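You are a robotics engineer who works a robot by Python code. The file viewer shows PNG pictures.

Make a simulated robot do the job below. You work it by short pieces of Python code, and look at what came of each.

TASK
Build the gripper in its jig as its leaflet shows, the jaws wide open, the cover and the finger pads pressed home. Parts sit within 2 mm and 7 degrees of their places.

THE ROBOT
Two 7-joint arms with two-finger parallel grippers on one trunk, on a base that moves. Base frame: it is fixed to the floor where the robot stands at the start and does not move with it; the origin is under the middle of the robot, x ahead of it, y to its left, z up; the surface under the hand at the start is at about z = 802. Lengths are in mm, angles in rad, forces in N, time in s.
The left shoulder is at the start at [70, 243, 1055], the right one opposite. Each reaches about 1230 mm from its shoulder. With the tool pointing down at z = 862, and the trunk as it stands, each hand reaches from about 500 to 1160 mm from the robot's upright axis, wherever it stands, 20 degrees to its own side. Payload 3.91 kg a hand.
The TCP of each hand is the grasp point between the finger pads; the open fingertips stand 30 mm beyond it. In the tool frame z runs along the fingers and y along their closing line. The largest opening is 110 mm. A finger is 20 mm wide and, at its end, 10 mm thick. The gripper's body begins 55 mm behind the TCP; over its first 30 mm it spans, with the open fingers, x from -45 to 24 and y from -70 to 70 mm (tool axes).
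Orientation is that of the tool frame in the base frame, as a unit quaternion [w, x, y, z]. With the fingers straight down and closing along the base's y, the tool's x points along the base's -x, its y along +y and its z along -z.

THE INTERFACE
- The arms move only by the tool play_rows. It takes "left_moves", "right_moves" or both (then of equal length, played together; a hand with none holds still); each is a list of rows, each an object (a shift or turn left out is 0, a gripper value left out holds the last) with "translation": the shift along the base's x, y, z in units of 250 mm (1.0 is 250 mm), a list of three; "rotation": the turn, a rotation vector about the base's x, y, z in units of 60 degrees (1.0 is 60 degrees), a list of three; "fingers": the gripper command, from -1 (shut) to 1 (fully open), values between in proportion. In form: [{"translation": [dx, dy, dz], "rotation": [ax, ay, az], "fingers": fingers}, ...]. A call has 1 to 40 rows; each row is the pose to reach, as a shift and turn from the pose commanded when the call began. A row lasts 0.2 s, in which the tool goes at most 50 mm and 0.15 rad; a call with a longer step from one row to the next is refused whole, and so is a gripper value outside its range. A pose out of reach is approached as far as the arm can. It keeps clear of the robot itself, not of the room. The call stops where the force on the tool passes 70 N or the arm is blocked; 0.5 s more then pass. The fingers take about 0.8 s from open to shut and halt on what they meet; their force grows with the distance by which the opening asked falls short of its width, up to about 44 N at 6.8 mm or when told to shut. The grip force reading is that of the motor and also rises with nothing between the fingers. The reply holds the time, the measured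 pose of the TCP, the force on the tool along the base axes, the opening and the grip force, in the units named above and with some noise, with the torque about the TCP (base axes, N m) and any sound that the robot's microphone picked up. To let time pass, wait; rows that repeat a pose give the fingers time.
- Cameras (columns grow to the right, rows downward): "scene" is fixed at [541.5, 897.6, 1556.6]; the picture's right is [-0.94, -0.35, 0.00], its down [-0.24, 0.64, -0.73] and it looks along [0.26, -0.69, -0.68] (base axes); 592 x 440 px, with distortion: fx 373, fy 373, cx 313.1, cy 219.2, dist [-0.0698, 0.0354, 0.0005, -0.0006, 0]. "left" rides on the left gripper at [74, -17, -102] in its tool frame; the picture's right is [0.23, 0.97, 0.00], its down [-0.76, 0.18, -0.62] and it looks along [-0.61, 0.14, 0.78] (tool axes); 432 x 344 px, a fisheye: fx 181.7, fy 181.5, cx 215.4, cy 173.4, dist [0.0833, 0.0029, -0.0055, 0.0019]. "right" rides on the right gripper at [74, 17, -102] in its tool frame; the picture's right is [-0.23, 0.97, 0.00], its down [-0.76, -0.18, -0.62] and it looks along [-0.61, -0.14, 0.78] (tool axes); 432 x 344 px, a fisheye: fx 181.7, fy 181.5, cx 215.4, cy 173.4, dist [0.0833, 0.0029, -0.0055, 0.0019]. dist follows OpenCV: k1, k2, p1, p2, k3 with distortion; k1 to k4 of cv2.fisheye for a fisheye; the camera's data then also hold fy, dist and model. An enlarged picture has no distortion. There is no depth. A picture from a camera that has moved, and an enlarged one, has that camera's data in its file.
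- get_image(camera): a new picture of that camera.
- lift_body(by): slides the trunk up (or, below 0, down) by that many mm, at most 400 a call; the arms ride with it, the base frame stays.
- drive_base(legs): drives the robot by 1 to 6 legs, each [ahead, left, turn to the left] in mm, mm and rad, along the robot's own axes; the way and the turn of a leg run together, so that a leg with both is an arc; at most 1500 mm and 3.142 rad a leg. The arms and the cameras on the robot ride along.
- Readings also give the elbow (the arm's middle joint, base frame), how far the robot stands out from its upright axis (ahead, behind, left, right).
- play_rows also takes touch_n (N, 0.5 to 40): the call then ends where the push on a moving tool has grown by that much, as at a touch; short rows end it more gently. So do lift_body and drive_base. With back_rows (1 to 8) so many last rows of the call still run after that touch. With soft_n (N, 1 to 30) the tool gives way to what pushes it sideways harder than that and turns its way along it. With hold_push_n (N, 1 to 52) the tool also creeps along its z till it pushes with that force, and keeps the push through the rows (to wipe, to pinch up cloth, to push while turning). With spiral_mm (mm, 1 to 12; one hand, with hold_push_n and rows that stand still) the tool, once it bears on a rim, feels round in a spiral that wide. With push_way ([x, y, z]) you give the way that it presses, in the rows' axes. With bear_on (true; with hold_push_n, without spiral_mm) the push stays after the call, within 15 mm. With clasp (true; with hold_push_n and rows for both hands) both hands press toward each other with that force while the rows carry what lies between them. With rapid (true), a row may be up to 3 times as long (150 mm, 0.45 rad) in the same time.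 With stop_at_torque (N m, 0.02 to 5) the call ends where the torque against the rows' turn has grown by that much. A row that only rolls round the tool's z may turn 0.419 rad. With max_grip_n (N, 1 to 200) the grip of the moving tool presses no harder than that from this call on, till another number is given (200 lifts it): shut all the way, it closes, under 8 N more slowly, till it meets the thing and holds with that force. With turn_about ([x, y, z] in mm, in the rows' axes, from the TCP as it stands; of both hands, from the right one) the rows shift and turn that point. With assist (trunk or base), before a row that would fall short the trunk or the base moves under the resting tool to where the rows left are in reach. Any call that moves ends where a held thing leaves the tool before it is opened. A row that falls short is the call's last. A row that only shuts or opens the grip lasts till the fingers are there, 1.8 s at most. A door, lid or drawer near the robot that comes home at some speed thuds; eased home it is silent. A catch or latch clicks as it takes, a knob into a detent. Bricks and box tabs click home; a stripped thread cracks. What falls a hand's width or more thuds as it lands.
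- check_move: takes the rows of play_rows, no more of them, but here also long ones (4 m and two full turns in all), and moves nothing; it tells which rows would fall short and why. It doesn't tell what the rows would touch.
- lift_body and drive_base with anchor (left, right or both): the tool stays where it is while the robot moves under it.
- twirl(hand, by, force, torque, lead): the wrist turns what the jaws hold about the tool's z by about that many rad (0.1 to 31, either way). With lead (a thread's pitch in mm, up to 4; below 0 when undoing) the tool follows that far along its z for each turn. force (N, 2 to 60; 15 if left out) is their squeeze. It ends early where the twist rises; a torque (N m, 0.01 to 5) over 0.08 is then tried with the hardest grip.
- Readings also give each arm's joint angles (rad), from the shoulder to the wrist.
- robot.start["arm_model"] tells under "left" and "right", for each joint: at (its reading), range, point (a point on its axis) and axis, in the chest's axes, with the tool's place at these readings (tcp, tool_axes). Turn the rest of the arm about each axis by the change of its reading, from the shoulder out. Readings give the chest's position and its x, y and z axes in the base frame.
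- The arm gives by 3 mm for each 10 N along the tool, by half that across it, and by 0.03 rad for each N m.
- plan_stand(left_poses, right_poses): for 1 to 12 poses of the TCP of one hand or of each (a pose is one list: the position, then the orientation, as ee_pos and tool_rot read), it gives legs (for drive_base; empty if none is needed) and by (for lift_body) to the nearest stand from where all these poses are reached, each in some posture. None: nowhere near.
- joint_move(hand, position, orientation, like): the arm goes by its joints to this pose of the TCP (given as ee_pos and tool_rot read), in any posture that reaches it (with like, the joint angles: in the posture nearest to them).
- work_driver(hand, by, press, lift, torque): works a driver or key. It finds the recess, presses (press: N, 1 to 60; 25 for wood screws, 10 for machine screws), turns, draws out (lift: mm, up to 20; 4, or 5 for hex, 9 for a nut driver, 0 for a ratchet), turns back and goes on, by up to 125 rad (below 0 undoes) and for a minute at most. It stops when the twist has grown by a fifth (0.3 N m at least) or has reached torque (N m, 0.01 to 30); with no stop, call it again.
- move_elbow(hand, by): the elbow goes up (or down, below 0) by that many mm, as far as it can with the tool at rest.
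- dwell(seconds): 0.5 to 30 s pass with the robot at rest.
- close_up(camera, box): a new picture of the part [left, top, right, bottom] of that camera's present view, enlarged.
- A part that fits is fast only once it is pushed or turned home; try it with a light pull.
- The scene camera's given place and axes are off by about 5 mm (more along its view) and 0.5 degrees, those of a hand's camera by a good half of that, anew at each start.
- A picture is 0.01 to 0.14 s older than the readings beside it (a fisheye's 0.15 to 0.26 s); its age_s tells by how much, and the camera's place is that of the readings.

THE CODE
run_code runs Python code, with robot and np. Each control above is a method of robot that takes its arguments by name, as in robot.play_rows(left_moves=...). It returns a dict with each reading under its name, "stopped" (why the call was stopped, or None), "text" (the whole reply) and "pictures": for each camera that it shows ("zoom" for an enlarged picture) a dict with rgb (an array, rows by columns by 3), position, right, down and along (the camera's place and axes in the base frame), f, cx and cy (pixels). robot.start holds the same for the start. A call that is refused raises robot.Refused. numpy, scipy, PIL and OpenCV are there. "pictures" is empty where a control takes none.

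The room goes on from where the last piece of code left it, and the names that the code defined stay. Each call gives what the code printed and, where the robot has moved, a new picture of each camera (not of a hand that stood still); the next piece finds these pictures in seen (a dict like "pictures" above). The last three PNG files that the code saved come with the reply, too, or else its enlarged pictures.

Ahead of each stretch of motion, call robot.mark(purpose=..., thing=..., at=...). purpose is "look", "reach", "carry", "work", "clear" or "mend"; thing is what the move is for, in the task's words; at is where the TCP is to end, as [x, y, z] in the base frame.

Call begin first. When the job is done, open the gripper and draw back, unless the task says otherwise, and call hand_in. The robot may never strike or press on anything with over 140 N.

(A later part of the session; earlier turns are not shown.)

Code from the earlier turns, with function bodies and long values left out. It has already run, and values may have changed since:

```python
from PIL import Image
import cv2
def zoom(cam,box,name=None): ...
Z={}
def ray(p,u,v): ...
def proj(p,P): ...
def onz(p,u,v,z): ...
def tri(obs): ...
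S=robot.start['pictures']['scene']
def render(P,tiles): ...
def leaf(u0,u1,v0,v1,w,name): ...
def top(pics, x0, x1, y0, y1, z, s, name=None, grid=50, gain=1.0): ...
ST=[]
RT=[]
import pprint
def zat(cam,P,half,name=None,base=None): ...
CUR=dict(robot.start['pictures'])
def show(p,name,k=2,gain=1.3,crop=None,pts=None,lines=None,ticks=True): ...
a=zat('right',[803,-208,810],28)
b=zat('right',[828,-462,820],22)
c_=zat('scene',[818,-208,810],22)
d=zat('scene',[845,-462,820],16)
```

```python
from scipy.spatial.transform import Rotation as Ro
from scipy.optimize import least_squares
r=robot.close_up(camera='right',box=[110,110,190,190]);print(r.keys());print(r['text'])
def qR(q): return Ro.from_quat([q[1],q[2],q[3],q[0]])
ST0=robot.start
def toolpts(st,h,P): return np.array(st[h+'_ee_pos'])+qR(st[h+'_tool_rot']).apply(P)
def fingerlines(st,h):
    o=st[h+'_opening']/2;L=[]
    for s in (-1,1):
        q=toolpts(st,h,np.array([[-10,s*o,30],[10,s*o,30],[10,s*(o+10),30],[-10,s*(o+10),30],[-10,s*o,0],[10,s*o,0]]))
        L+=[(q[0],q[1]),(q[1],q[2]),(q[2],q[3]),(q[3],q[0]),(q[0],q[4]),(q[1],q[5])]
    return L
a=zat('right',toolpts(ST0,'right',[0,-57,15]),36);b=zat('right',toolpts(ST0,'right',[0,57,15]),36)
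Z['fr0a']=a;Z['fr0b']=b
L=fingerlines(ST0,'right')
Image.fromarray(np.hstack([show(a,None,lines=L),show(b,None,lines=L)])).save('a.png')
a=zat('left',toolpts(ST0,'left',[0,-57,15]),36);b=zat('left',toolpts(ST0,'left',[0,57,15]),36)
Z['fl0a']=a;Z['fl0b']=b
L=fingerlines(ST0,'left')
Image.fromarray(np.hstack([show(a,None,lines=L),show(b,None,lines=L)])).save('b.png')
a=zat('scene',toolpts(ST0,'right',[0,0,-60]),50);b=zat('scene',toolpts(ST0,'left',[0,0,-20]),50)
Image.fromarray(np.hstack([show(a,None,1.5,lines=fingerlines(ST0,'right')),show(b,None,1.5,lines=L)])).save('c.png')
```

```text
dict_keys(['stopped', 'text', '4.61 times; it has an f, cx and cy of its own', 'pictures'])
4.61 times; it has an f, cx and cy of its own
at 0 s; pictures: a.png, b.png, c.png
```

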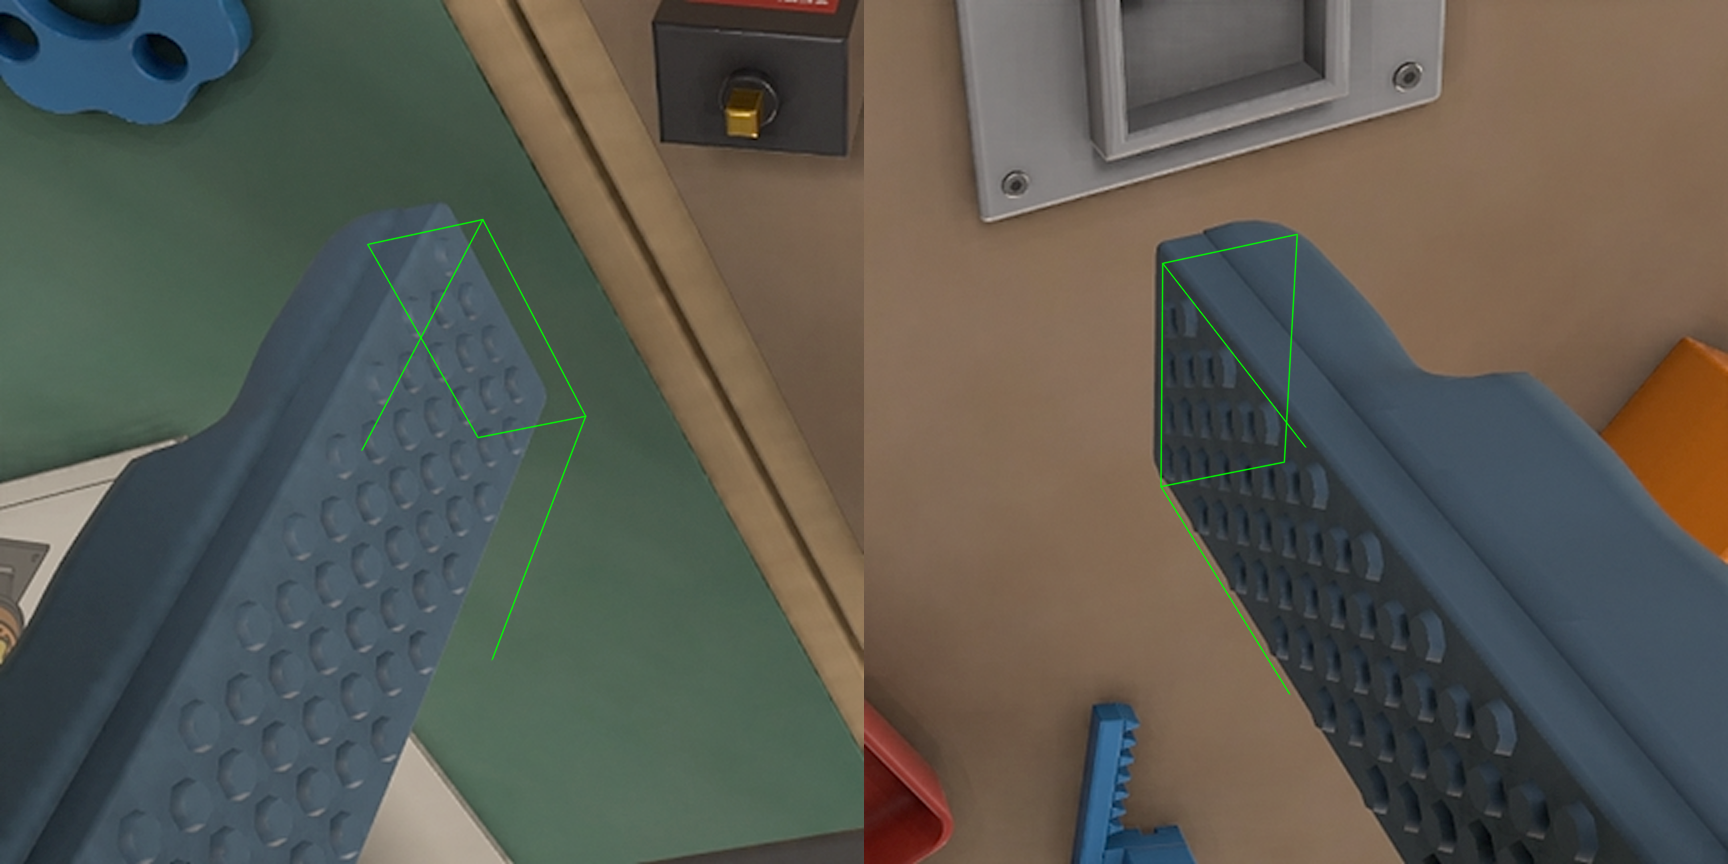

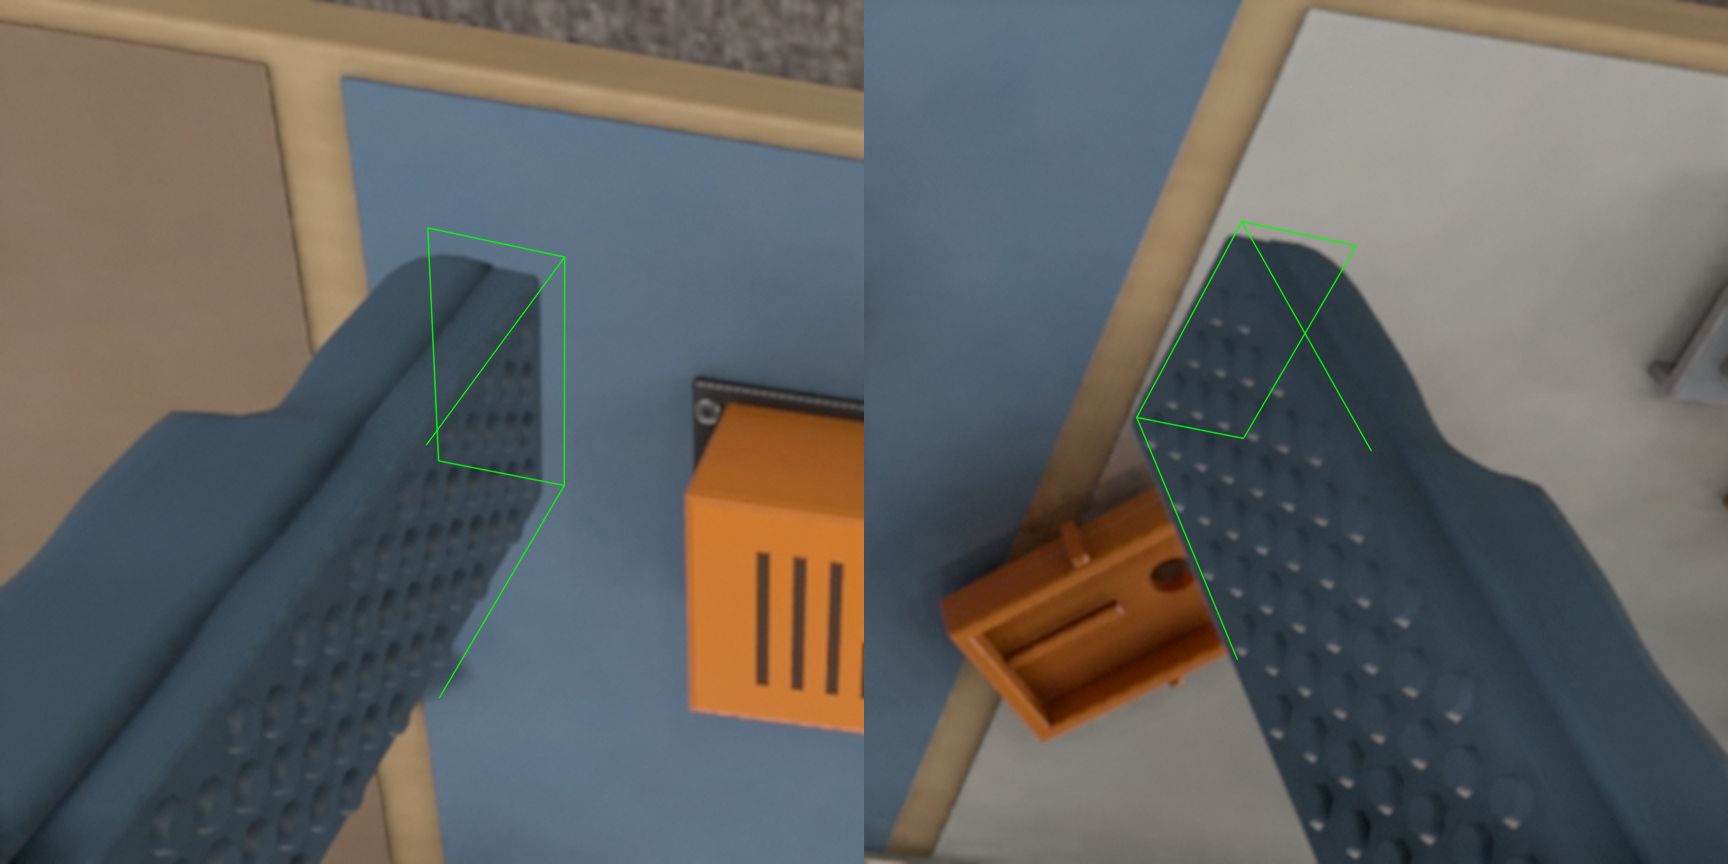

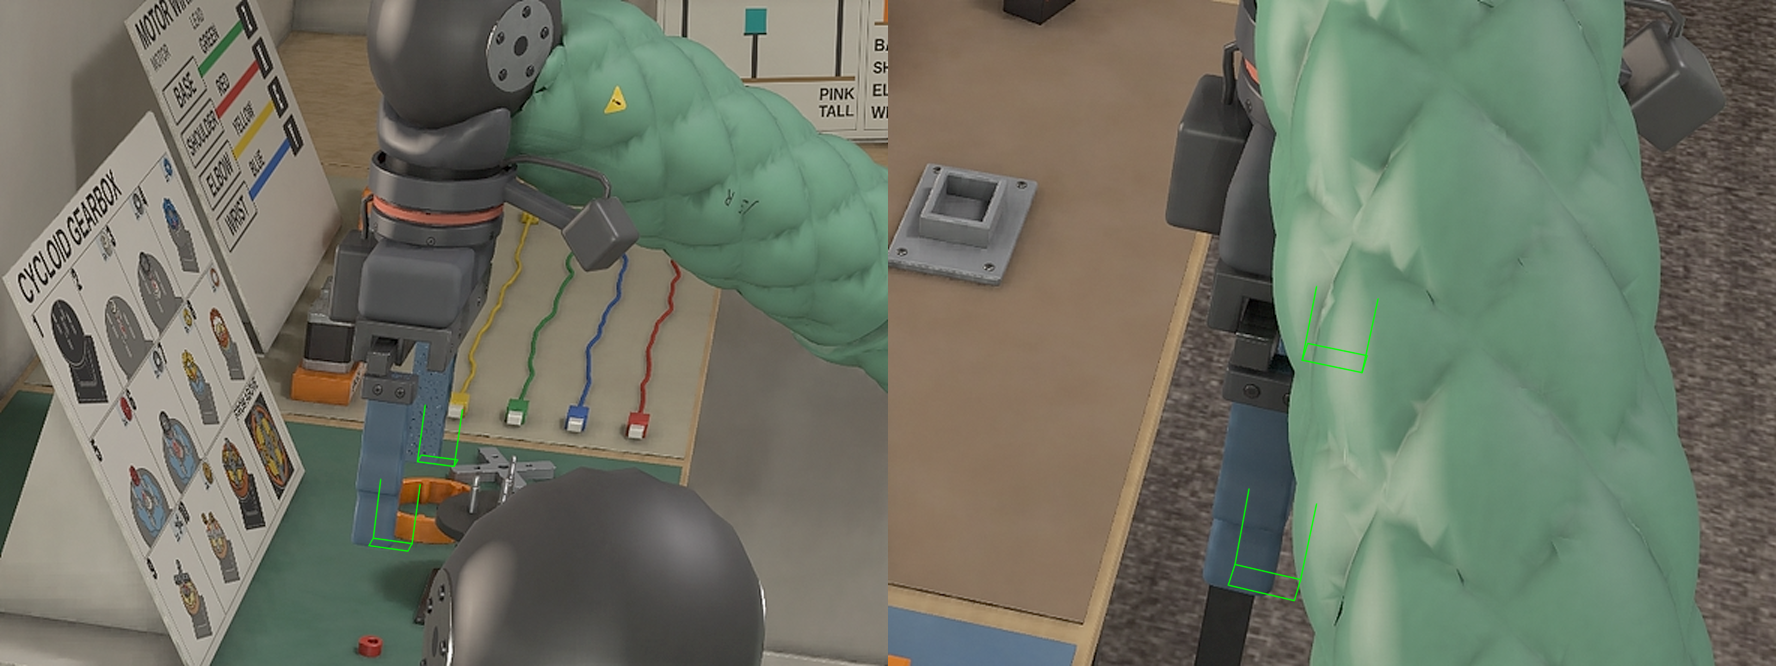

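```python
Z['fs0r']=a;Z['fs0l']=b
Z['hs0']=zat('scene',[803,490,810],33);Z['ps0']=zat('scene',[808,590,806],16);Z['cs0']=zat('scene',[692,597,810],20)
show(Z['hs0'],'a.png');show(Z['ps0'],'b.png');show(Z['cs0'],'c.png');
```

```text
at 0 s; pictures: a.png, b.png, c.png
```

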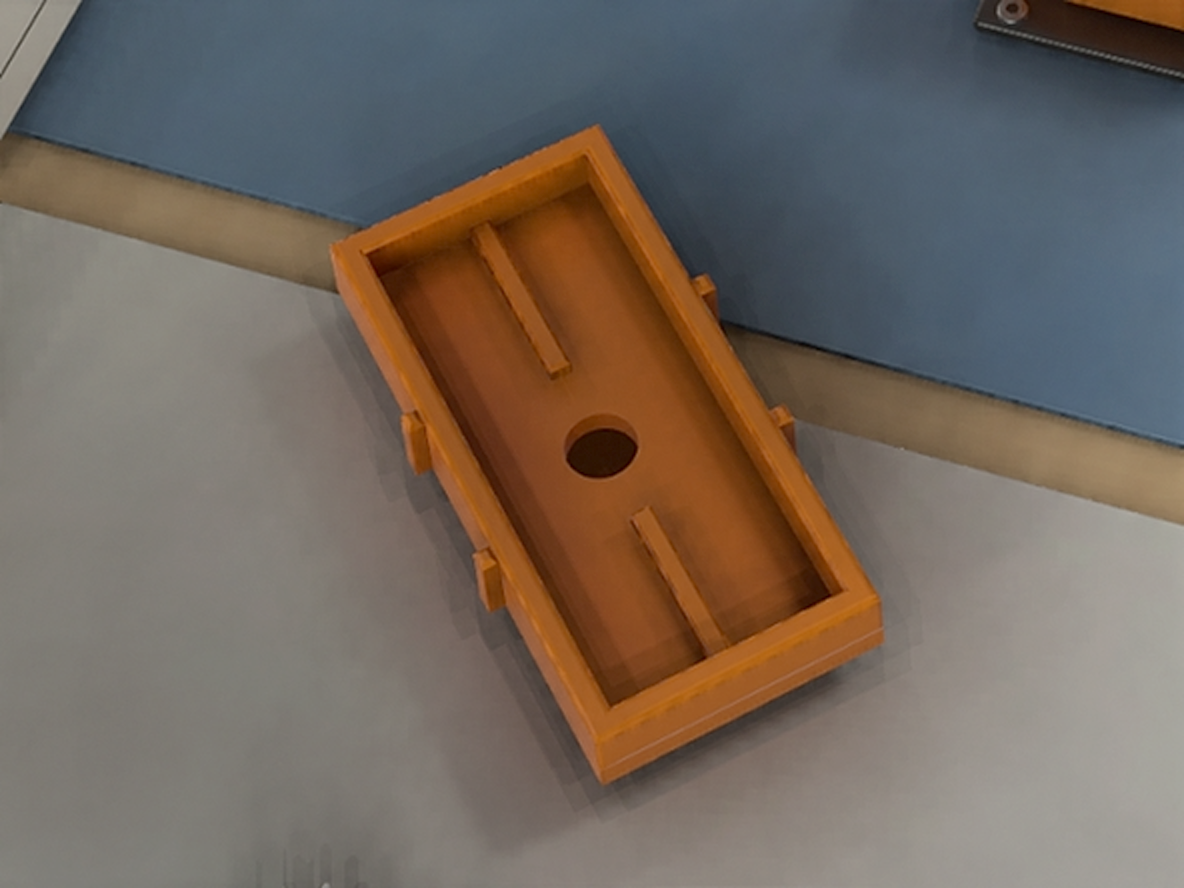

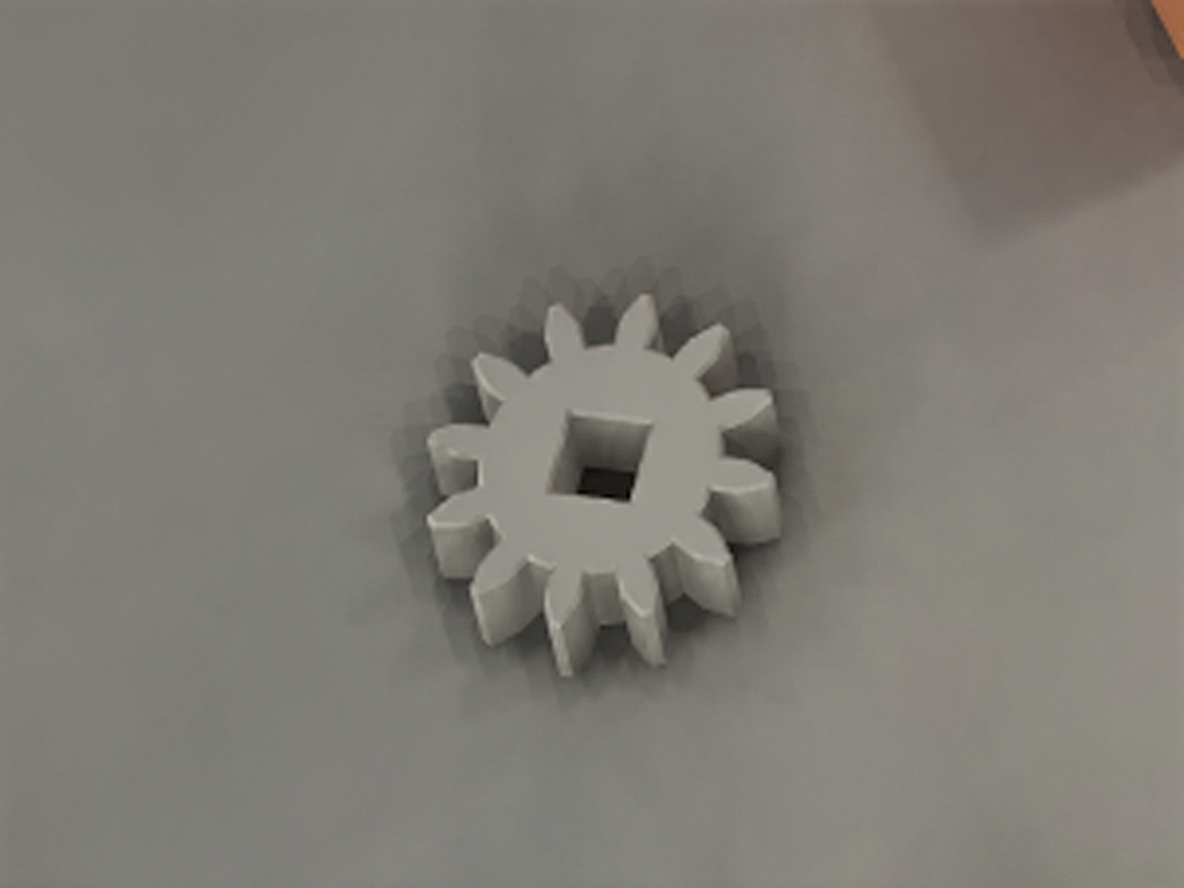

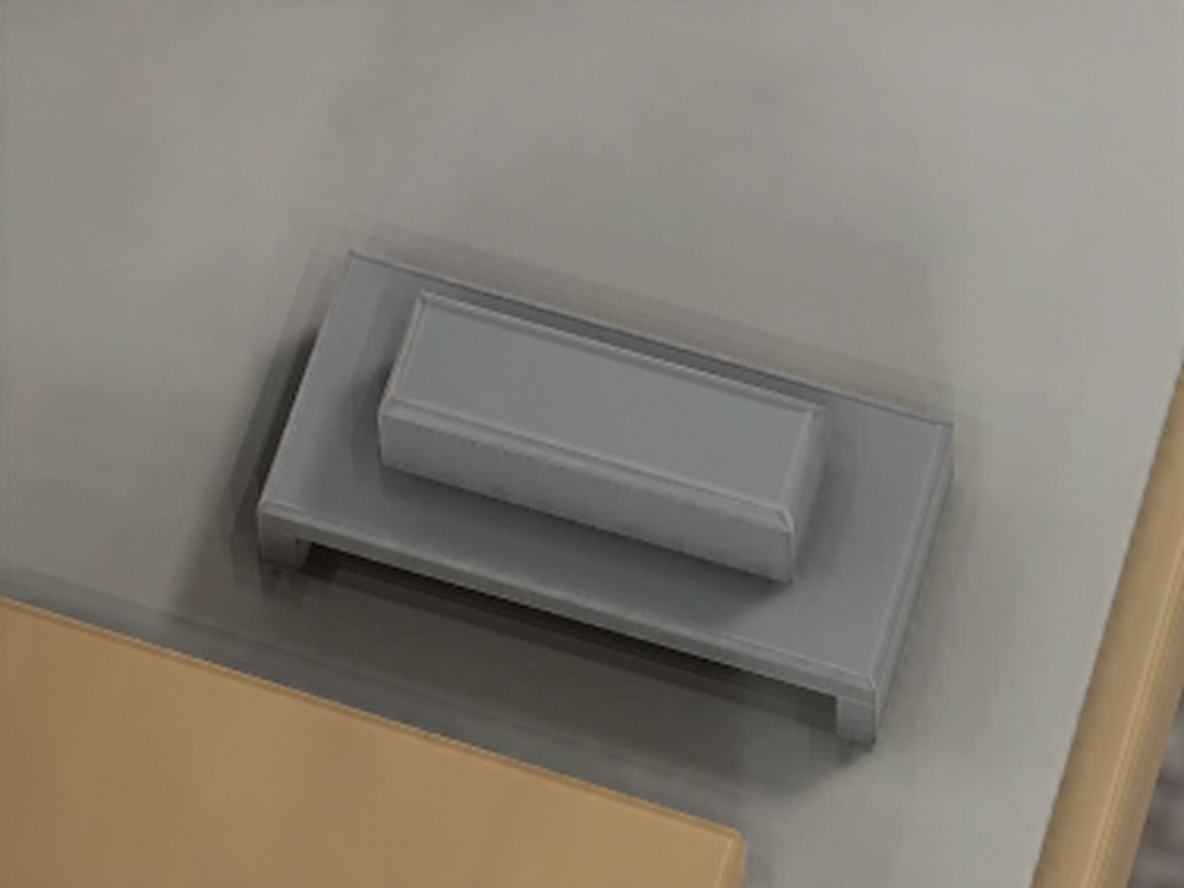

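```python
Z['k1s0']=zat('scene',[925,15,825],17);Z['k2s0']=zat('scene',[1040,-215,825],17);Z['pas0']=zat('scene',[808,98,812],14)
Z['k1r0']=zat('right',[915,15,820],16);Z['k2r0']=zat('right',[1020,-220,810],18);Z['par0']=zat('right',[800,95,812],14);Z['pbr0']=zat('right',[1088,145,812],12)
Image.fromarray(np.vstack([np.hstack([show(Z[k],None,1.5) for k in ('k1s0','k2s0')])])).save('a.png')
Image.fromarray(np.vstack([np.hstack([show(Z[k],None,1.5,gain=1.6) for k in ('k1r0','k2r0')]),np.hstack([show(Z[k],None,1.5,gain=1.8) for k in ('par0','pbr0')])])).save('b.png')
show(Z['pas0'],'c.png',gain=1.8);
```

```text
at 0 s; pictures: a.png, b.png, c.png
```

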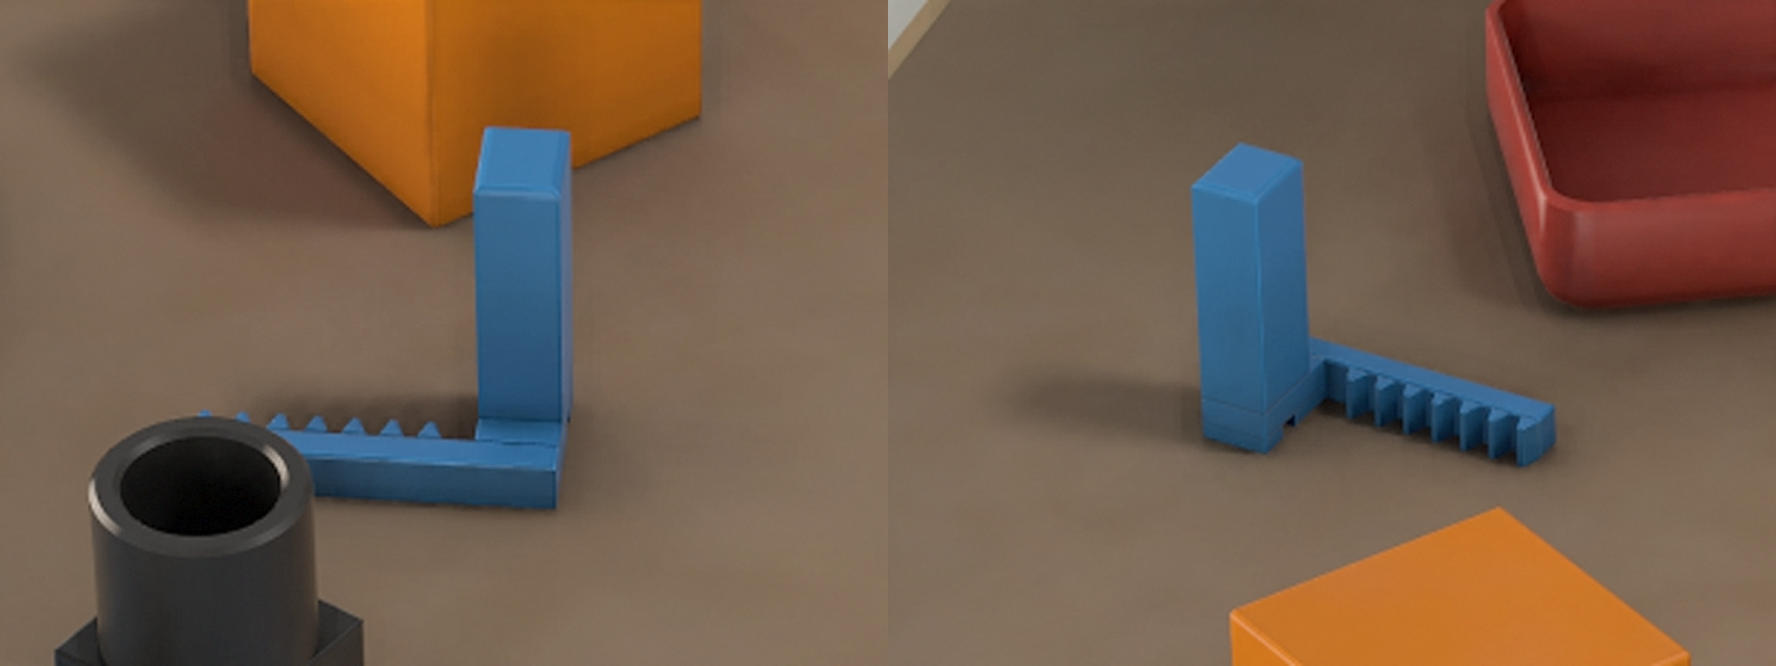

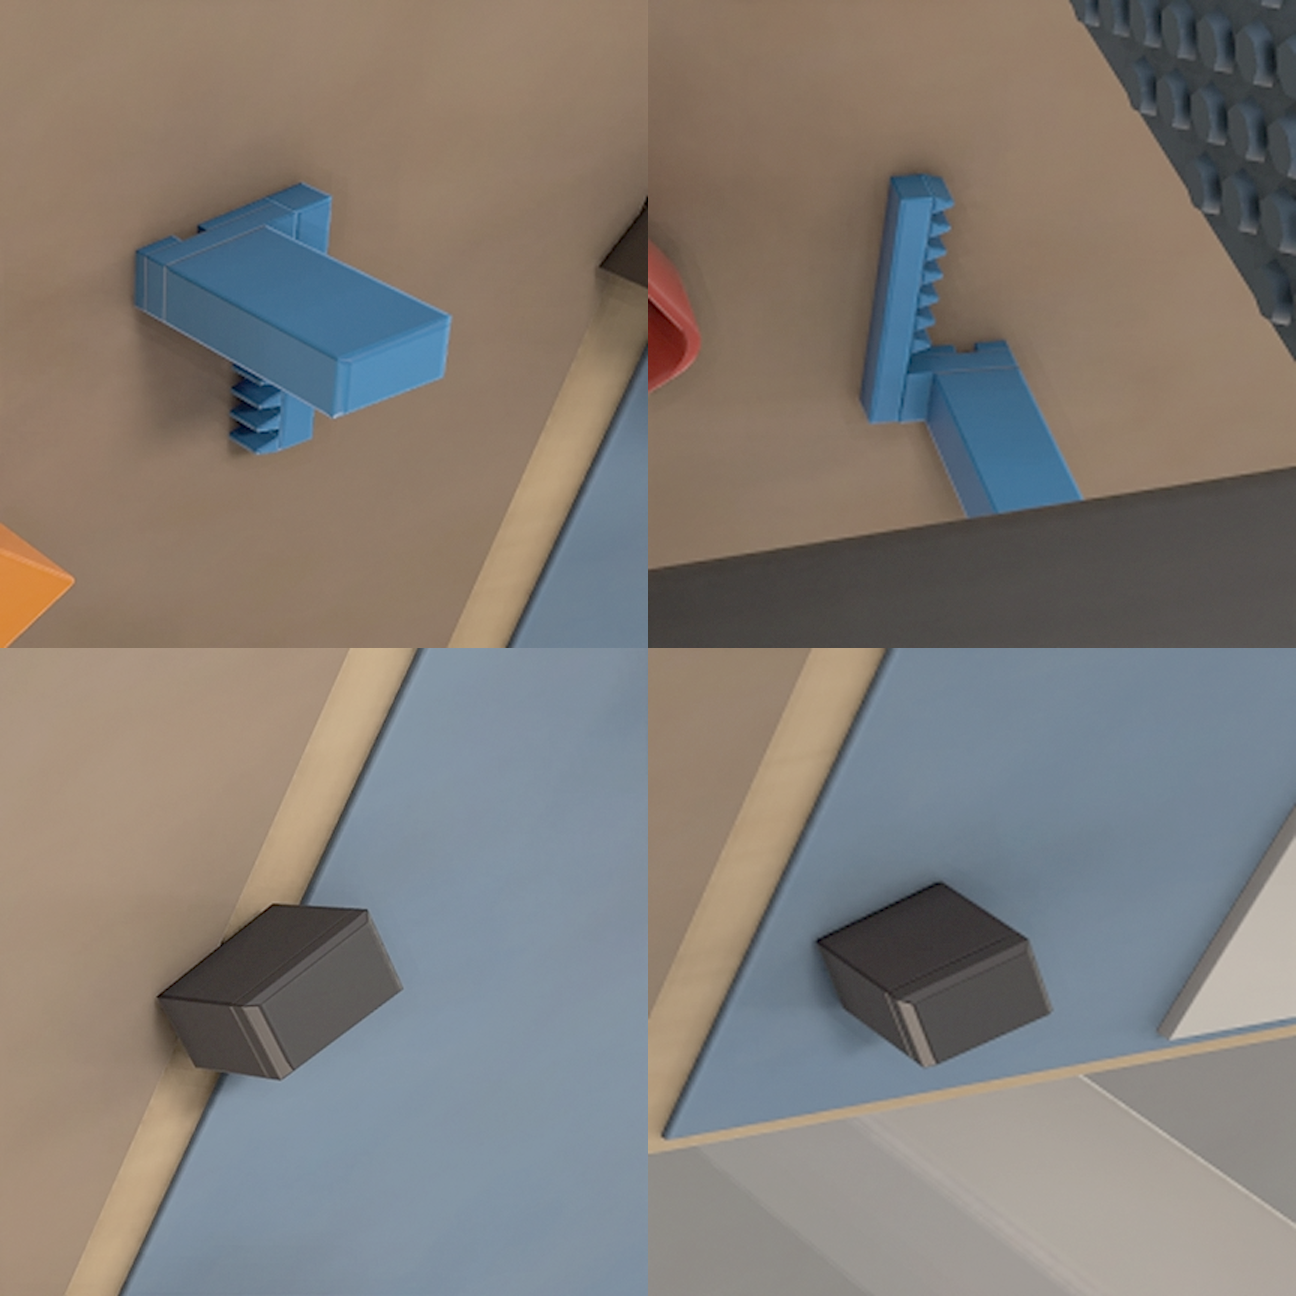

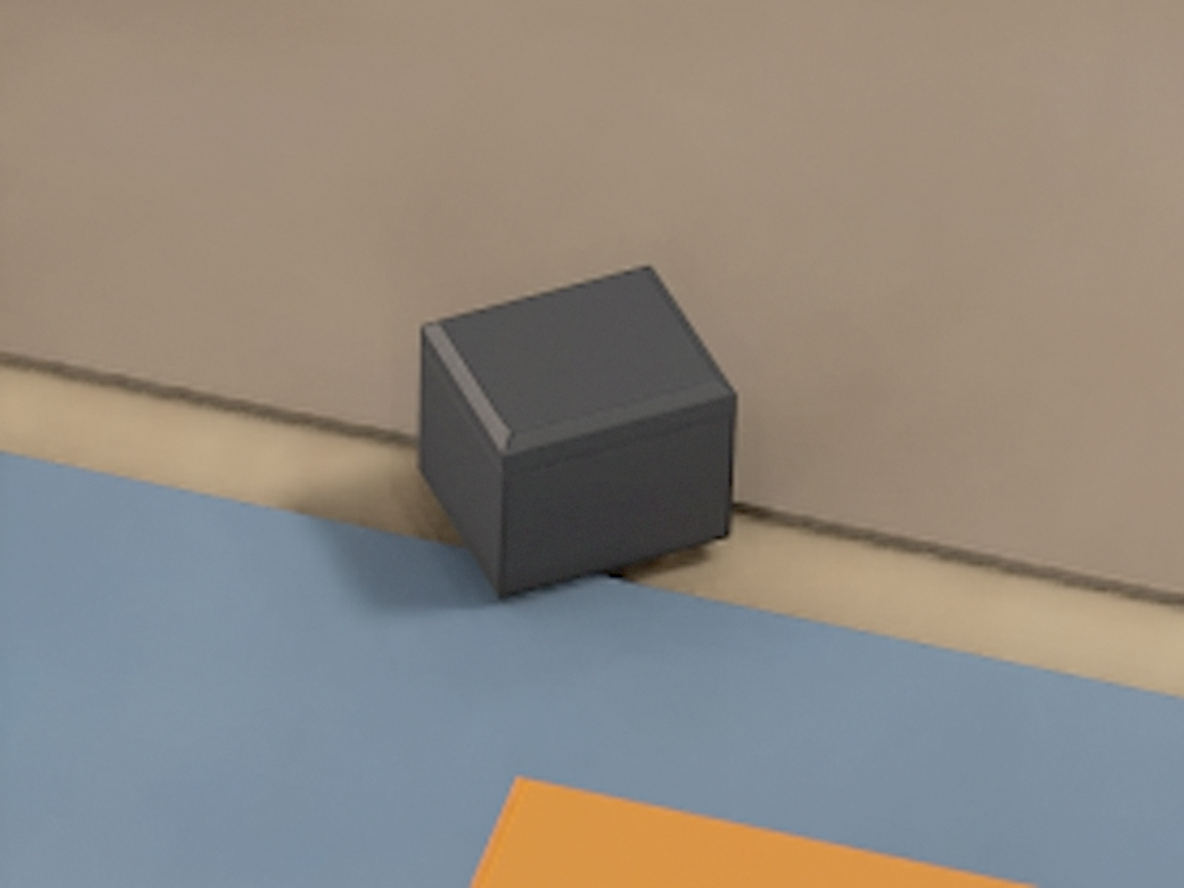

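```python
PR={}  # name -> (prior, sigma)
PV={}
def par(n,v,s):
    PR[n]=(v,s);PV.setdefault(n,v)
for cam,sp,sr in (('scene',4,0.007),('left',2.2,0.004),('right',2.2,0.004)):
    for i in range(3): par(f'{cam}_p{i}',0,sp*(1.8 if (cam=='scene' and i==2) else 1));par(f'{cam}_r{i}',0,sr)
def camfix(p,V=None):
    V=V or PV;cam=p['cam']
    B=np.stack([p['right'],p['down'],p['along']],1)
    U_,_,Vt=np.linalg.svd(B);B=U_@Vt
    pos=p['position']+B@np.array([V[f'{cam}_p{i}'] for i in range(3)])
    B=B@Ro.from_rotvec([V[f'{cam}_r{i}'] for i in range(3)]).as_matrix()
    vw=p.get('view')
    if vw and f'{vw}_vp0' in V:
        Rv=Ro.from_rotvec([V[f'{vw}_vr{i}'] for i in range(3)]).as_matrix();c0=p['tcp']
        pos=c0+Rv@(pos-c0)+np.array([V[f'{vw}_vp{i}'] for i in range(3)]);B=Rv@B
    q=dict(p);q['position']=pos;q['right']=B[:,0];q['down']=B[:,1];q['along']=B[:,2]
    return q
NOM={'right':(np.array([74,17,-102.]),),'left':(np.array([74,-17,-102.]),)}
VP,VR=0.35,0.001
def tag(k,cam,view=None,st=None):
    p=Z[k];p['cam']=cam;p['view']=view
    if view:
        p['tcp']=np.array(st[cam+'_ee_pos']);p['st']=st
        if f'{view}_vp0' not in PR:
            for i in range(3): par(f'{view}_vp{i}',0,VP);par(f'{view}_vr{i}',0,VR)
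for k in ['js0','ss0','hs0','ps0','cs0','k1s0','k2s0','pas0','fs0r','fs0l']: tag(k,'scene')
for k in ['jr0','sr0','k1r0','k2r0','par0','pbr0','fr0a','fr0b']: tag(k,'right','r0',ST0)
for k in ['fl0a','fl0b']: tag(k,'left','l0',ST0)
def obj(n,x,y,yaw,z=None):
    par(n+'_x',x,50);par(n+'_y',y,50);par(n+'_a',np.radians(yaw),1)
    if z is not None: par(n+'_z',z,30)
def O(n,expr):
    code=compile(expr,'e','eval')
    def f(V):
        l=eval(code,{'np':np,'cos':np.cos,'sin':np.sin},V);a=V[n+'_a'];c,s=np.cos(a),np.sin(a)
        return np.array([V[n+'_x']+c*l[0]-s*l[1],V[n+'_y']+s*l[0]+c*l[1],V.get(n+'_z',V['zt'])+l[2]])
    f.name=n+':'+expr
    return f
def T(st,h,expr,view=None):
    code=compile(expr,'e','eval');R_=qR(st[h+'_tool_rot']).as_matrix();p0=np.array(st[h+'_ee_pos'])
    def f(V):
        l=R_@np.array(eval(code,{'o':st[h+'_opening']/2},V),float)
        if view: l=Ro.from_rotvec([V[f'{view}_vr{i}'] for i in range(3)]).apply(l)+np.array([V[f'{view}_vp{i}'] for i in range(3)])
        return p0+l
    f.name=h+':'+expr
    return f
OBS=[]
def ob(k,f,u,v,sc=2,s=1.0,off=(0,0)):
    OBS.append((k,f,(u-off[0]+.5)/sc-.5,(v-off[1]+.5)/sc-.5,s))
def obs(k,n,lst,sc=2,s=1.0,off=(0,0)):
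    for e,u,v in lst: ob(k,O(n,e),u,v,sc,s,off)
def resid(V):
    cams={};r=[]
    for k,f,u,v,s in OBS:
        if k not in cams: cams[k]=camfix(Z[k],V)
        p=cams[k];d=f(V)-p['position'];zz=d@p['along']
        r+=[(p['f']*(d@p['right'])/zz+p['cx']-u)/s,(p['f']*(d@p['down'])/zz+p['cy']-v)/s]
    return np.array(r)
SD={}
def solve(only=None,thr=2.5):
    names=[n for n in PR if only is None or only(n)]
    m=np.array([PR[n][0] for n in names],float);sg=np.array([PR[n][1] for n in names],float)
    def F(x):
        V=dict(PV);V.update(zip(names,m+x*sg));r=resid(V)
        r=np.sign(r)*np.sqrt(2*4*(np.sqrt(1+r*r/4)-1))
        return np.concatenate([r,x])
    x0=(np.array([PV[n] for n in names])-m)/sg
    s=least_squares(F,x0,method='lm',max_nfev=len(x0)*15)
    PV.update(zip(names,m+s.x*sg))
    SD.update(zip(names,np.sqrt(np.diag(np.linalg.inv(s.jac.T@s.jac)))*sg))
    r=resid(PV).reshape(-1,2);print('rms',np.sqrt((r**2).mean()).round(2),'n',len(r))
    for o,q in zip(OBS,r):
        if np.abs(q).max()>thr: print('  out',o[0],o[1].name,q)
def rep(*pre):
    for p in pre:
        print('  '.join('%s=%.2f(%.2f)'%(n,PV[n]*(57.296 if (n.endswith('_a') or n[-3:-1] in('_r','vr')) else 1),SD.get(n,0)*(57.296 if (n.endswith('_a') or n[-3:-1] in('_r','vr')) else 1)) for n in PV if n.startswith(p)))
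par('zt',802,3)
obj('J',803,-208,3);obj('SV',828,-462,-17);obj('K1',905,10,15);obj('K2',1045,-215,175);obj('PA',802,98,37);obj('PB',1090,143,0);obj('H',803,490,-40.5)
for n,v in dict(jsx=24,jsy=42,jsz=7,jix=14.5,jiy=20.5,jiz=19,svx=14,svy=20,svh=36,kx=7,ky=9,kh=50,kb=21,kbh=8,kl=57,pdx=13,pdy=11,pdh=20,pbx=11,pby=13,hx=55,hy=26,hh=22,hb=8).items(): par(n,v,8)
par('fx',9.7,0.5);par('fz',29.8,0.7);par('fo',0,0.7)
obs('jr0','J',[('-jsx,-jsy,jsz',128,395),('-jsx,jsy,jsz',645,242),('jsx,jsy,jsz',632,529),('jsx,-jsy,jsz',155,662),('-jix,-jiy,jiz',284,435),('-jix,jiy,jiz',535,362),('jix,jiy,jiz',533,535),('jix,-jiy,jiz',292,600)])
obs('js0','J',[('-jsx,-jsy,jsz',774,368),('-jsx,jsy,jsz',675,620),('jsx,jsy,jsz',408,572),('jsx,-jsy,jsz',517,324),('-jix,-jiy,jiz',704,366),('-jix,jiy,jiz',655,484),('jix,jiy,jiz',497,458),('jix,-jiy,jiz',548,340)])
obs('sr0','SV',[('-svx,-svy,svh',1127,371),('-svx,svy,svh',1454,400),('svx,svy,svh',1453,595),('svx,-svy,svh',1140,571),('-svx,-svy,0',1182,250),('-svx,svy,0',1485,275)],off=(864,0))
obs('ss0','SV',[('-svx,-svy,svh',775,336),('-svx,svy,svh',629,435),('svx,svy,svh',473,378),('-svx,-svy,0',750,560),('-svx,svy,0',607,660),('svx,svy,0',451,602)])
obs('k1s0','K1',[('kx,-ky,kh',484,127),('-kx,-ky,kh',571,130),('-kx,ky,kh',562,197),('kx,ky,kh',473,193),('-kx,kb,0',556,508)],1.5,1.5)
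obs('k1r0','K1',[('-kx,-ky,0',137,251),('-kx,kb,0',302,183),('kx,-ky,0',136,306),('-kx,kb,kbh',331,196),('-kx,-ky,kh',336,359),('-kx,ky,kh',452,316),('kx,ky,kh',445,376),('kx,-ky,kh',334,417),('kl,kb,kbh',312,440)],1.5,1.5)
obs('k2s0','K2',[('-kx,-ky,kh',1191,187),('kx,-ky,kh',1258,202),('kx,ky,kh',1303,160),('-kx,ky,kh',1241,143),('-kx,-ky,0',1203,437),('kx,-ky,0',1267,453),('kl,kb,kbh',1554,405),('kl,kb,0',1555,446)],1.5,1.5,(888,0))
obs('k2r0','K2',[('kl,kb,0',891,176),('kl,kb,kbh',899,197),('-kx,kb,0',861,402),('-kx,kb,kbh',869,423),('kx,-ky,0',1005,340)],1.5,1.5,(648,0))
obs('pas0','PA',[('pdx,pdy,0',500,597),('-pdx,pdy,0',729,536),('pdx,-pdy,0',419,469),('pdx,pdy,pdh',503,455),('-pdx,pdy,pdh',737,395),('-pdx,-pdy,pdh',651,267),('pdx,-pdy,pdh',421,326)],2,1.5)
obs('par0','PA',[('-pdx,-pdy,0',158,997),('-pdx,pdy,0',273,904),('pdx,-pdy,0',195,1067),('-pdx,-pdy,pdh',244,1006),('-pdx,pdy,pdh',367,909),('pdx,pdy,pdh',402,989),('pdx,-pdy,pdh',279,1080)],1.5,1.5,(0,648))
obs('pbr0','PB',[('-pbx,-pby,0',817,941),('-pbx,pby,0',940,882),('pbx,-pby,0',843,1010),('-pbx,-pby,pdh',893,994),('-pbx,pby,pdh',1029,939),('pbx,pby,pdh',1052,1011),('pbx,-pby,pdh',925,1067)],1.5,1.5,(648,648))
obs('hs0','H',[('hx,-hy,hh',599,125),('hx,hy,hh',331,246),('-hx,hy,hh',597,740),('-hx,-hy,hh',881,600),('-hx,hy,hb',604,783),('-hx,-hy,hb',885,641)])
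obs('fl0b','H',[('hx,-hy,hh',950,637),('hx,hy,hh',1044,742),('hx,-hy,hb',941,601)],2,1.5,(864,0))
for k,h,vw,lst in (('fr0a','right','r0',[('fx,-o-fo,fz',444,202),('-fx,-o-fo,fz',548,396)]),('fr0b','right','r0',[('fx,o+fo,fz',293,243),('-fx,o+fo,fz',290,466)]),('fl0a','left','l0',[('fx,-o-fo,fz',540,276),('-fx,-o-fo,fz',541,495)]),('fl0b','left','l0',[('fx,o+fo,fz',366,234),('-fx,o+fo,fz',268,423)])):
    for e,u,v in lst: ob(k,T(ST0,h,e,vw),u,v,2,2)
ob('fs0l',T(ST0,'left','-10,o+8,29'),1204,583,1.5,3,(888,0));ob('fs0l',T(ST0,'left','10,o+8,29'),1272,596,1.5,3,(888,0))
ob('fs0r',T(ST0,'right','-10,o+8,29'),354,543,1.5,3);ob('fs0r',T(ST0,'right','10,o+8,29'),393,548,1.5,3)
import time;t0=time.time();solve();print(time.time()-t0)
rep('scene','right','left','zt','J','j','SV','sv','K1','K2','k','PA','PB','p','H','h','f')
```

```text
rms 0.48 n 97
2.173924446105957
scene_p0=1.96(1.65)  scene_r0=-0.01(0.07)  scene_p1=-0.53(1.26)  scene_r1=0.44(0.07)  scene_p2=4.43(3.69)  scene_r2=-0.16(0.07)
right_p0=1.37(0.45)  right_r0=-0.24(0.11)  right_p1=0.96(0.51)  right_r1=0.19(0.14)  right_p2=1.38(1.01)  right_r2=-0.13(0.08)
left_p0=1.20(0.63)  left_r0=0.06(0.17)  left_p1=-0.51(0.64)  left_r1=-0.02(0.20)  left_p2=-0.41(1.07)  left_r2=0.21(0.14)
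zt=803.03(1.17)
J_x=804.76(0.74)  J_y=-206.91(0.66)  J_a=3.33(0.16)
jsx=23.91(0.14)  jsy=41.79(0.17)  jsz=6.16(0.33)  jix=14.27(0.13)  jiy=20.07(0.15)  jiz=18.33(0.35)
SV_x=828.20(0.88)  SV_y=-458.27(1.00)  SV_a=-18.33(0.24)
svx=13.67(0.10)  svy=19.73(0.11)  svh=36.52(0.25)
K1_x=903.45(0.94)  K1_y=3.56(1.01)  K1_a=15.87(0.35)
K2_x=1043.66(1.25)  K2_y=-215.83(0.95)  K2_a=173.30(0.38)
kx=7.01(0.11)  ky=9.02(0.12)  kh=54.15(0.28)  kb=20.63(0.25)  kbh=7.79(0.33)  kl=54.40(0.34)
PA_x=800.27(0.81)  PA_y=93.24(1.14)  PA_a=42.20(0.37)
PB_x=1090.46(1.56)  PB_y=145.14(1.84)  PB_a=32.00(0.59)
pdx=12.82(0.12)  pdy=10.83(0.10)  pdh=19.41(0.20)  pbx=13.20(0.32)  pby=10.83(0.14)
H_x=789.49(1.37)  H_y=491.51(1.46)  H_a=-39.60(0.16)
hx=54.18(0.34)  hy=25.57(0.19)  hh=26.65(2.02)  hb=13.39(2.11)
fx=9.69(0.14)  fz=29.54(0.64)  fo=0.59(0.40)
at 0 s; pictures: none, as the robot has not moved
```

```python
R0=Ro.from_matrix(np.diag([-1.,1,-1]))
def RY(yaw): return Ro.from_euler('z',yaw,degrees=True)*R0
LAST=dict(robot.start)
GR={'left':110.,'right':110.}
def cur(h): return np.array(LAST[h+'_ee_pos'],float),qR(LAST[h+'_tool_rot'])
def yawof(R_): 
    m=(R_*R0.inv());return m.as_euler('zyx',degrees=True)
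def plan(h,wps,v=42,w=0.13,blend=40,n=None,start=None,ease=True):
    # wps: (pos, yaw or Rotation or None, opening or None)
    p0,r0=start if start is not None else cur(h)
    P=[p0];RV=[np.zeros(3)];G=[GR[h]]
    for p,y,g in wps:
        P.append(np.array(p,float))
        RV.append(RV[-1] if y is None else ((y if isinstance(y,Ro) else RY(y))*r0.inv()).as_rotvec())
        G.append(G[-1] if g is None else g)
    X=np.hstack([np.array(P),np.array(RV),np.array(G)[:,None]])
    seg=np.maximum(np.maximum(np.linalg.norm(np.diff(X[:,:3],axis=0),axis=1)/v,np.linalg.norm(np.diff(X[:,3:6],axis=0),axis=1)/w),1e-3)
    s=np.concatenate([[0],np.cumsum(seg)]);Tt=s[-1]
    # dense path with rounded corners
    pts=[X[0]]
    for i in range(1,len(X)-1):
        b=min(blend/v,seg[i-1]*0.5,seg[i]*0.5)
        A=X[i]+(X[i-1]-X[i])*b/seg[i-1];B=X[i]+(X[i+1]-X[i])*b/seg[i]
        for t in np.linspace(0,1,12): pts.append((1-t)**2*A+2*t*(1-t)*X[i]+t*t*B)
    pts.append(X[-1]);pts=np.array(pts)
    d=np.maximum(np.maximum(np.linalg.norm(np.diff(pts[:,:3],axis=0),axis=1)/v,np.linalg.norm(np.diff(pts[:,3:6],axis=0),axis=1)/w),1e-6)
    s=np.concatenate([[0],np.cumsum(d)]);Tt=s[-1]
    N=n or max(1,int(np.ceil(Tt+(2 if ease else 0))))
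    wt=np.ones(N)
    if ease and N>=5: wt[0]=.35;wt[1]=.75;wt[-2]=.65;wt[-1]=.25
    elif ease and N>=3: wt[0]=.6;wt[-1]=.4
    u=np.cumsum(wt)/wt.sum()*Tt
    Y=np.stack([np.interp(u,s,pts[:,j]) for j in range(7)],1)
    return [{'translation':[float(a) for a in (y[:3]-p0)/250],'rotation':[float(a) for a in y[3:6]/(np.pi/3)],'fingers':float(np.clip(y[6]/55-1,-1,1))} for y in Y]
def status(r,hs=('left','right')):
    for h in hs:
        print(h,'pos',r[h+'_ee_pos'],'ypr',yawof(qR(r[h+'_tool_rot'])),'F',r[h+'_contact_force'],'T',r[h+'_ft_torque'],'open',r[h+'_opening'],'gf',r[h+'_finger_force'])
    known=('clock','left_','right_','trunk travel','robot x','stands out','chest')
    ex=[l for l in r['text'].split('\n') if not l.startswith(known)]
    print('t',r.get('clock'),'stopped:',r['stopped'],ex)
def play(left=None,right=None,quiet=False,**kw):
    global LAST
    a={}
    if left: a['left_moves']=left
    if right: a['right_moves']=right
    r=robot.play_rows(**a,**kw)
    LAST={**LAST,**r}
    for h,m in (('left',left),('right',right)):
        if m: GR[h]=(m[-1]['fingers']+1)*55
    for c_,p in r['pictures'].items(): CUR[c_]=p
    if not quiet: status(LAST,[h for h,m in (('left',left),('right',right)) if m])
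    return r
def go(h,wps,v=42,w=0.13,blend=40,n=None,ease=True,**kw): return play(**{h:plan(h,wps,v,w,blend,n,ease=ease)},**kw)
def chk(h,wps):
    p0,r0=cur(h)
    rows=[{'translation':list((np.array(p)-p0)/250),'rotation':list(((y if isinstance(y,Ro) else RY(y))*r0.inv()).as_rotvec()/(np.pi/3))} for p,y in wps]
    print(h,robot.check_move(**{h+'_moves':rows})['text'])
chk('right',[([828,-458,900],-18),([828,-458,851],-18),([805,-207,900],3),([805,-207,857],3)])
chk('left',[([789,491,920],-40),([789,491,845],-40),([789,491,950],-40),([805,-207,950],-87),([805,-207,880],-87),([805,-207,950],-87),([800,590,950],0),([800,590,835],0),([800,590,950],0),([805,-207,950],0),([805,-207,880],0)])
chk('right',[([1044,-216,950],-7),([1044,-216,865],-7),([805,-165,950],83),([805,-165,905],83),([903,4,950],16),([903,4,865],16),([805,-250,950],93),([805,-250,905],93)])
chk('right',[([1090,145,950],32),([1090,145,838],32)])
chk('left',[([1090,145,950],32),([1090,145,838],32)])
```

```text
right every row is in reach
left left hand would fall short: row 1, 2, 3, 4, 5, 6, 7 (row 1: joint 7 at its end (1 is at the shoulder); short by 75.0 mm and 0.175 rad; another posture of the arm reaches the last pose; with assist the robot looks for a place from which the rows are in reach)
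right right hand would fall short: row 3, 4, 5, 7, 8 (row 3: joint 7 at its end (1 is at the shoulder); short by 134.0 mm and 0.803 rad; another posture of the arm reaches the last pose; with assist the robot looks for a place from which the rows are in reach)
right right hand would fall short: row 1, 2 (row 1: joint 7 at its end (1 is at the shoulder); short by 93.0 mm and 0.07 rad; no clear posture reaches the last pose from here; it does with the base 200.0 mm ahead and 0.0 to the left; with assist the robot looks for a place from which the rows are in reach)
left every row is in reach
at 0 s; pictures: scene
```

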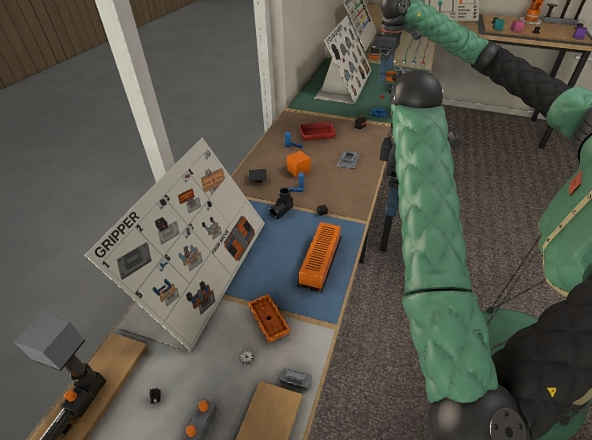

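```python
chk('left',[([700,400,1000],70),([789,491,905],140),([789,491,845],140),([789,491,950],140),([805,-207,950],93),([805,-207,880],93),([805,-207,950],93),([795,590,950],87),([795,590,835],87),([795,590,950],87),([805,-207,950],-12),([805,-207,880],-12),([805,-207,950],-12),([680,597,950],3),([680,597,845],3),([680,597,950],3),([805,-207,950],3),([805,-207,890],3)])
chk('right',[([1044,-216,950],-97),([1044,-216,865],-97),([805,-165,950],3),([805,-165,905],3),([903,4,950],-74),([903,4,865],-74),([805,-250,950],3),([805,-250,905],3)])
chk('right',[([1044,-216,950],-7),([1044,-216,865],-7),([805,-250,950],-87),([805,-250,905],-87),([903,4,950],16),([903,4,865],16),([805,-165,950],-87),([805,-165,905],-87),([800,93,950],42),([800,93,838],42)])
```

```text
Traceback (most recent call last):
  File "code14", line 2, in <module>
    chk('left',[([700,400,1000],70),([789,491,905],140),([789,491,845],140),([789,491,950],140),([805,-207,950],93),([805,-207,880],93),([805,-207,950],93),([795,590,950],87),([795,590,835],87),([795,590,950],87),([805,-207,950],-12),([805,-207,880],-12),([805,-207,950],-12),([680,597,950],3),([680,597,845],3),([680,597,950],3),([805,-207,950],3),([805,-207,890],3)])
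    ~~~^^^^^^^^^^^^^^^^^^^^^^^^^^^^^^^^^^^^^^^^^^^^^^^^^^^^^^^^^^^^^^^^^^^^^^^^^^^^^^^^^^^^^^^^^^^^^^^^^^^^^^^^^^^^^^^^^^^^^^^^^^^^^^^^^^^^^^^^^^^^^^^^^^^^^^^^^^^^^^^^^^^^^^^^^^^^^^^^^^^^^^^^^^^^^^^^^^^^^^^^^^^^^^^^^^^^^^^^^^^^^^^^^^^^^^^^^^^^^^^^^^^^^^^^^^^^^^^^^^^^^^^^^^^^^^^^^^^^^^^^^^^^^^^^^^^^^^^^^^^^^^^^^^^^^^^^^^^^^^^^^^^^^^^^^^^^^^^^^^^^^^^^^^^^^^^^^^^^^^^^^^
  File "code13", line 58, in chk
    print(h,robot.check_move(**{h+'_moves':rows})['text'])
            ~~~~~~~~~~~~~~~~^^^^^^^^^^^^^^^^^^^^^
Refused: row 14 goes too far
at 0 s; pictures: scene
```

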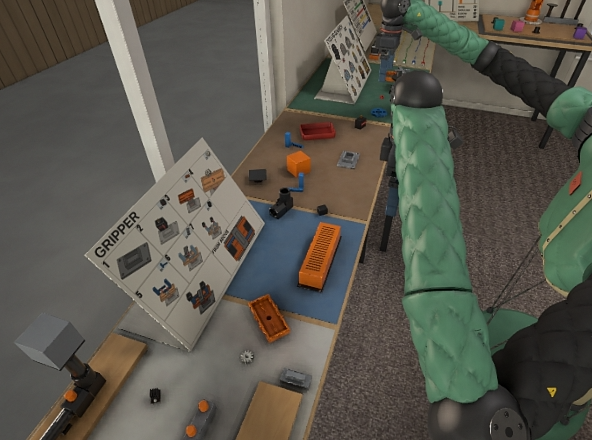

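```python
chk('left',[([700,400,1000],70),([789,491,905],140),([789,491,845],140),([789,491,950],140),([805,-207,950],93),([805,-207,880],93),([805,-207,950],93),([795,590,950],87),([795,590,835],87),([795,590,950],87),([805,-207,950],-12),([805,-207,880],-12)])
chk('left',[([680,597,950],3),([680,597,845],3),([680,597,950],3),([805,-207,950],3),([805,-207,890],3)])
chk('right',[([1044,-216,950],-97),([1044,-216,865],-97),([805,-165,950],3),([805,-165,905],3),([903,4,950],-74),([903,4,865],-74),([805,-250,950],3),([805,-250,905],3)])
chk('right',[([1044,-216,950],-7),([1044,-216,865],-7),([805,-250,950],-87),([805,-250,905],-87),([903,4,950],16),([903,4,865],16),([805,-165,950],-87),([805,-165,905],-87),([800,93,950],42),([800,93,838],42)])
```

```text
left every row is in reach
left every row is in reach
right every row is in reach
right every row is in reach
at 0 s; pictures: scene
```

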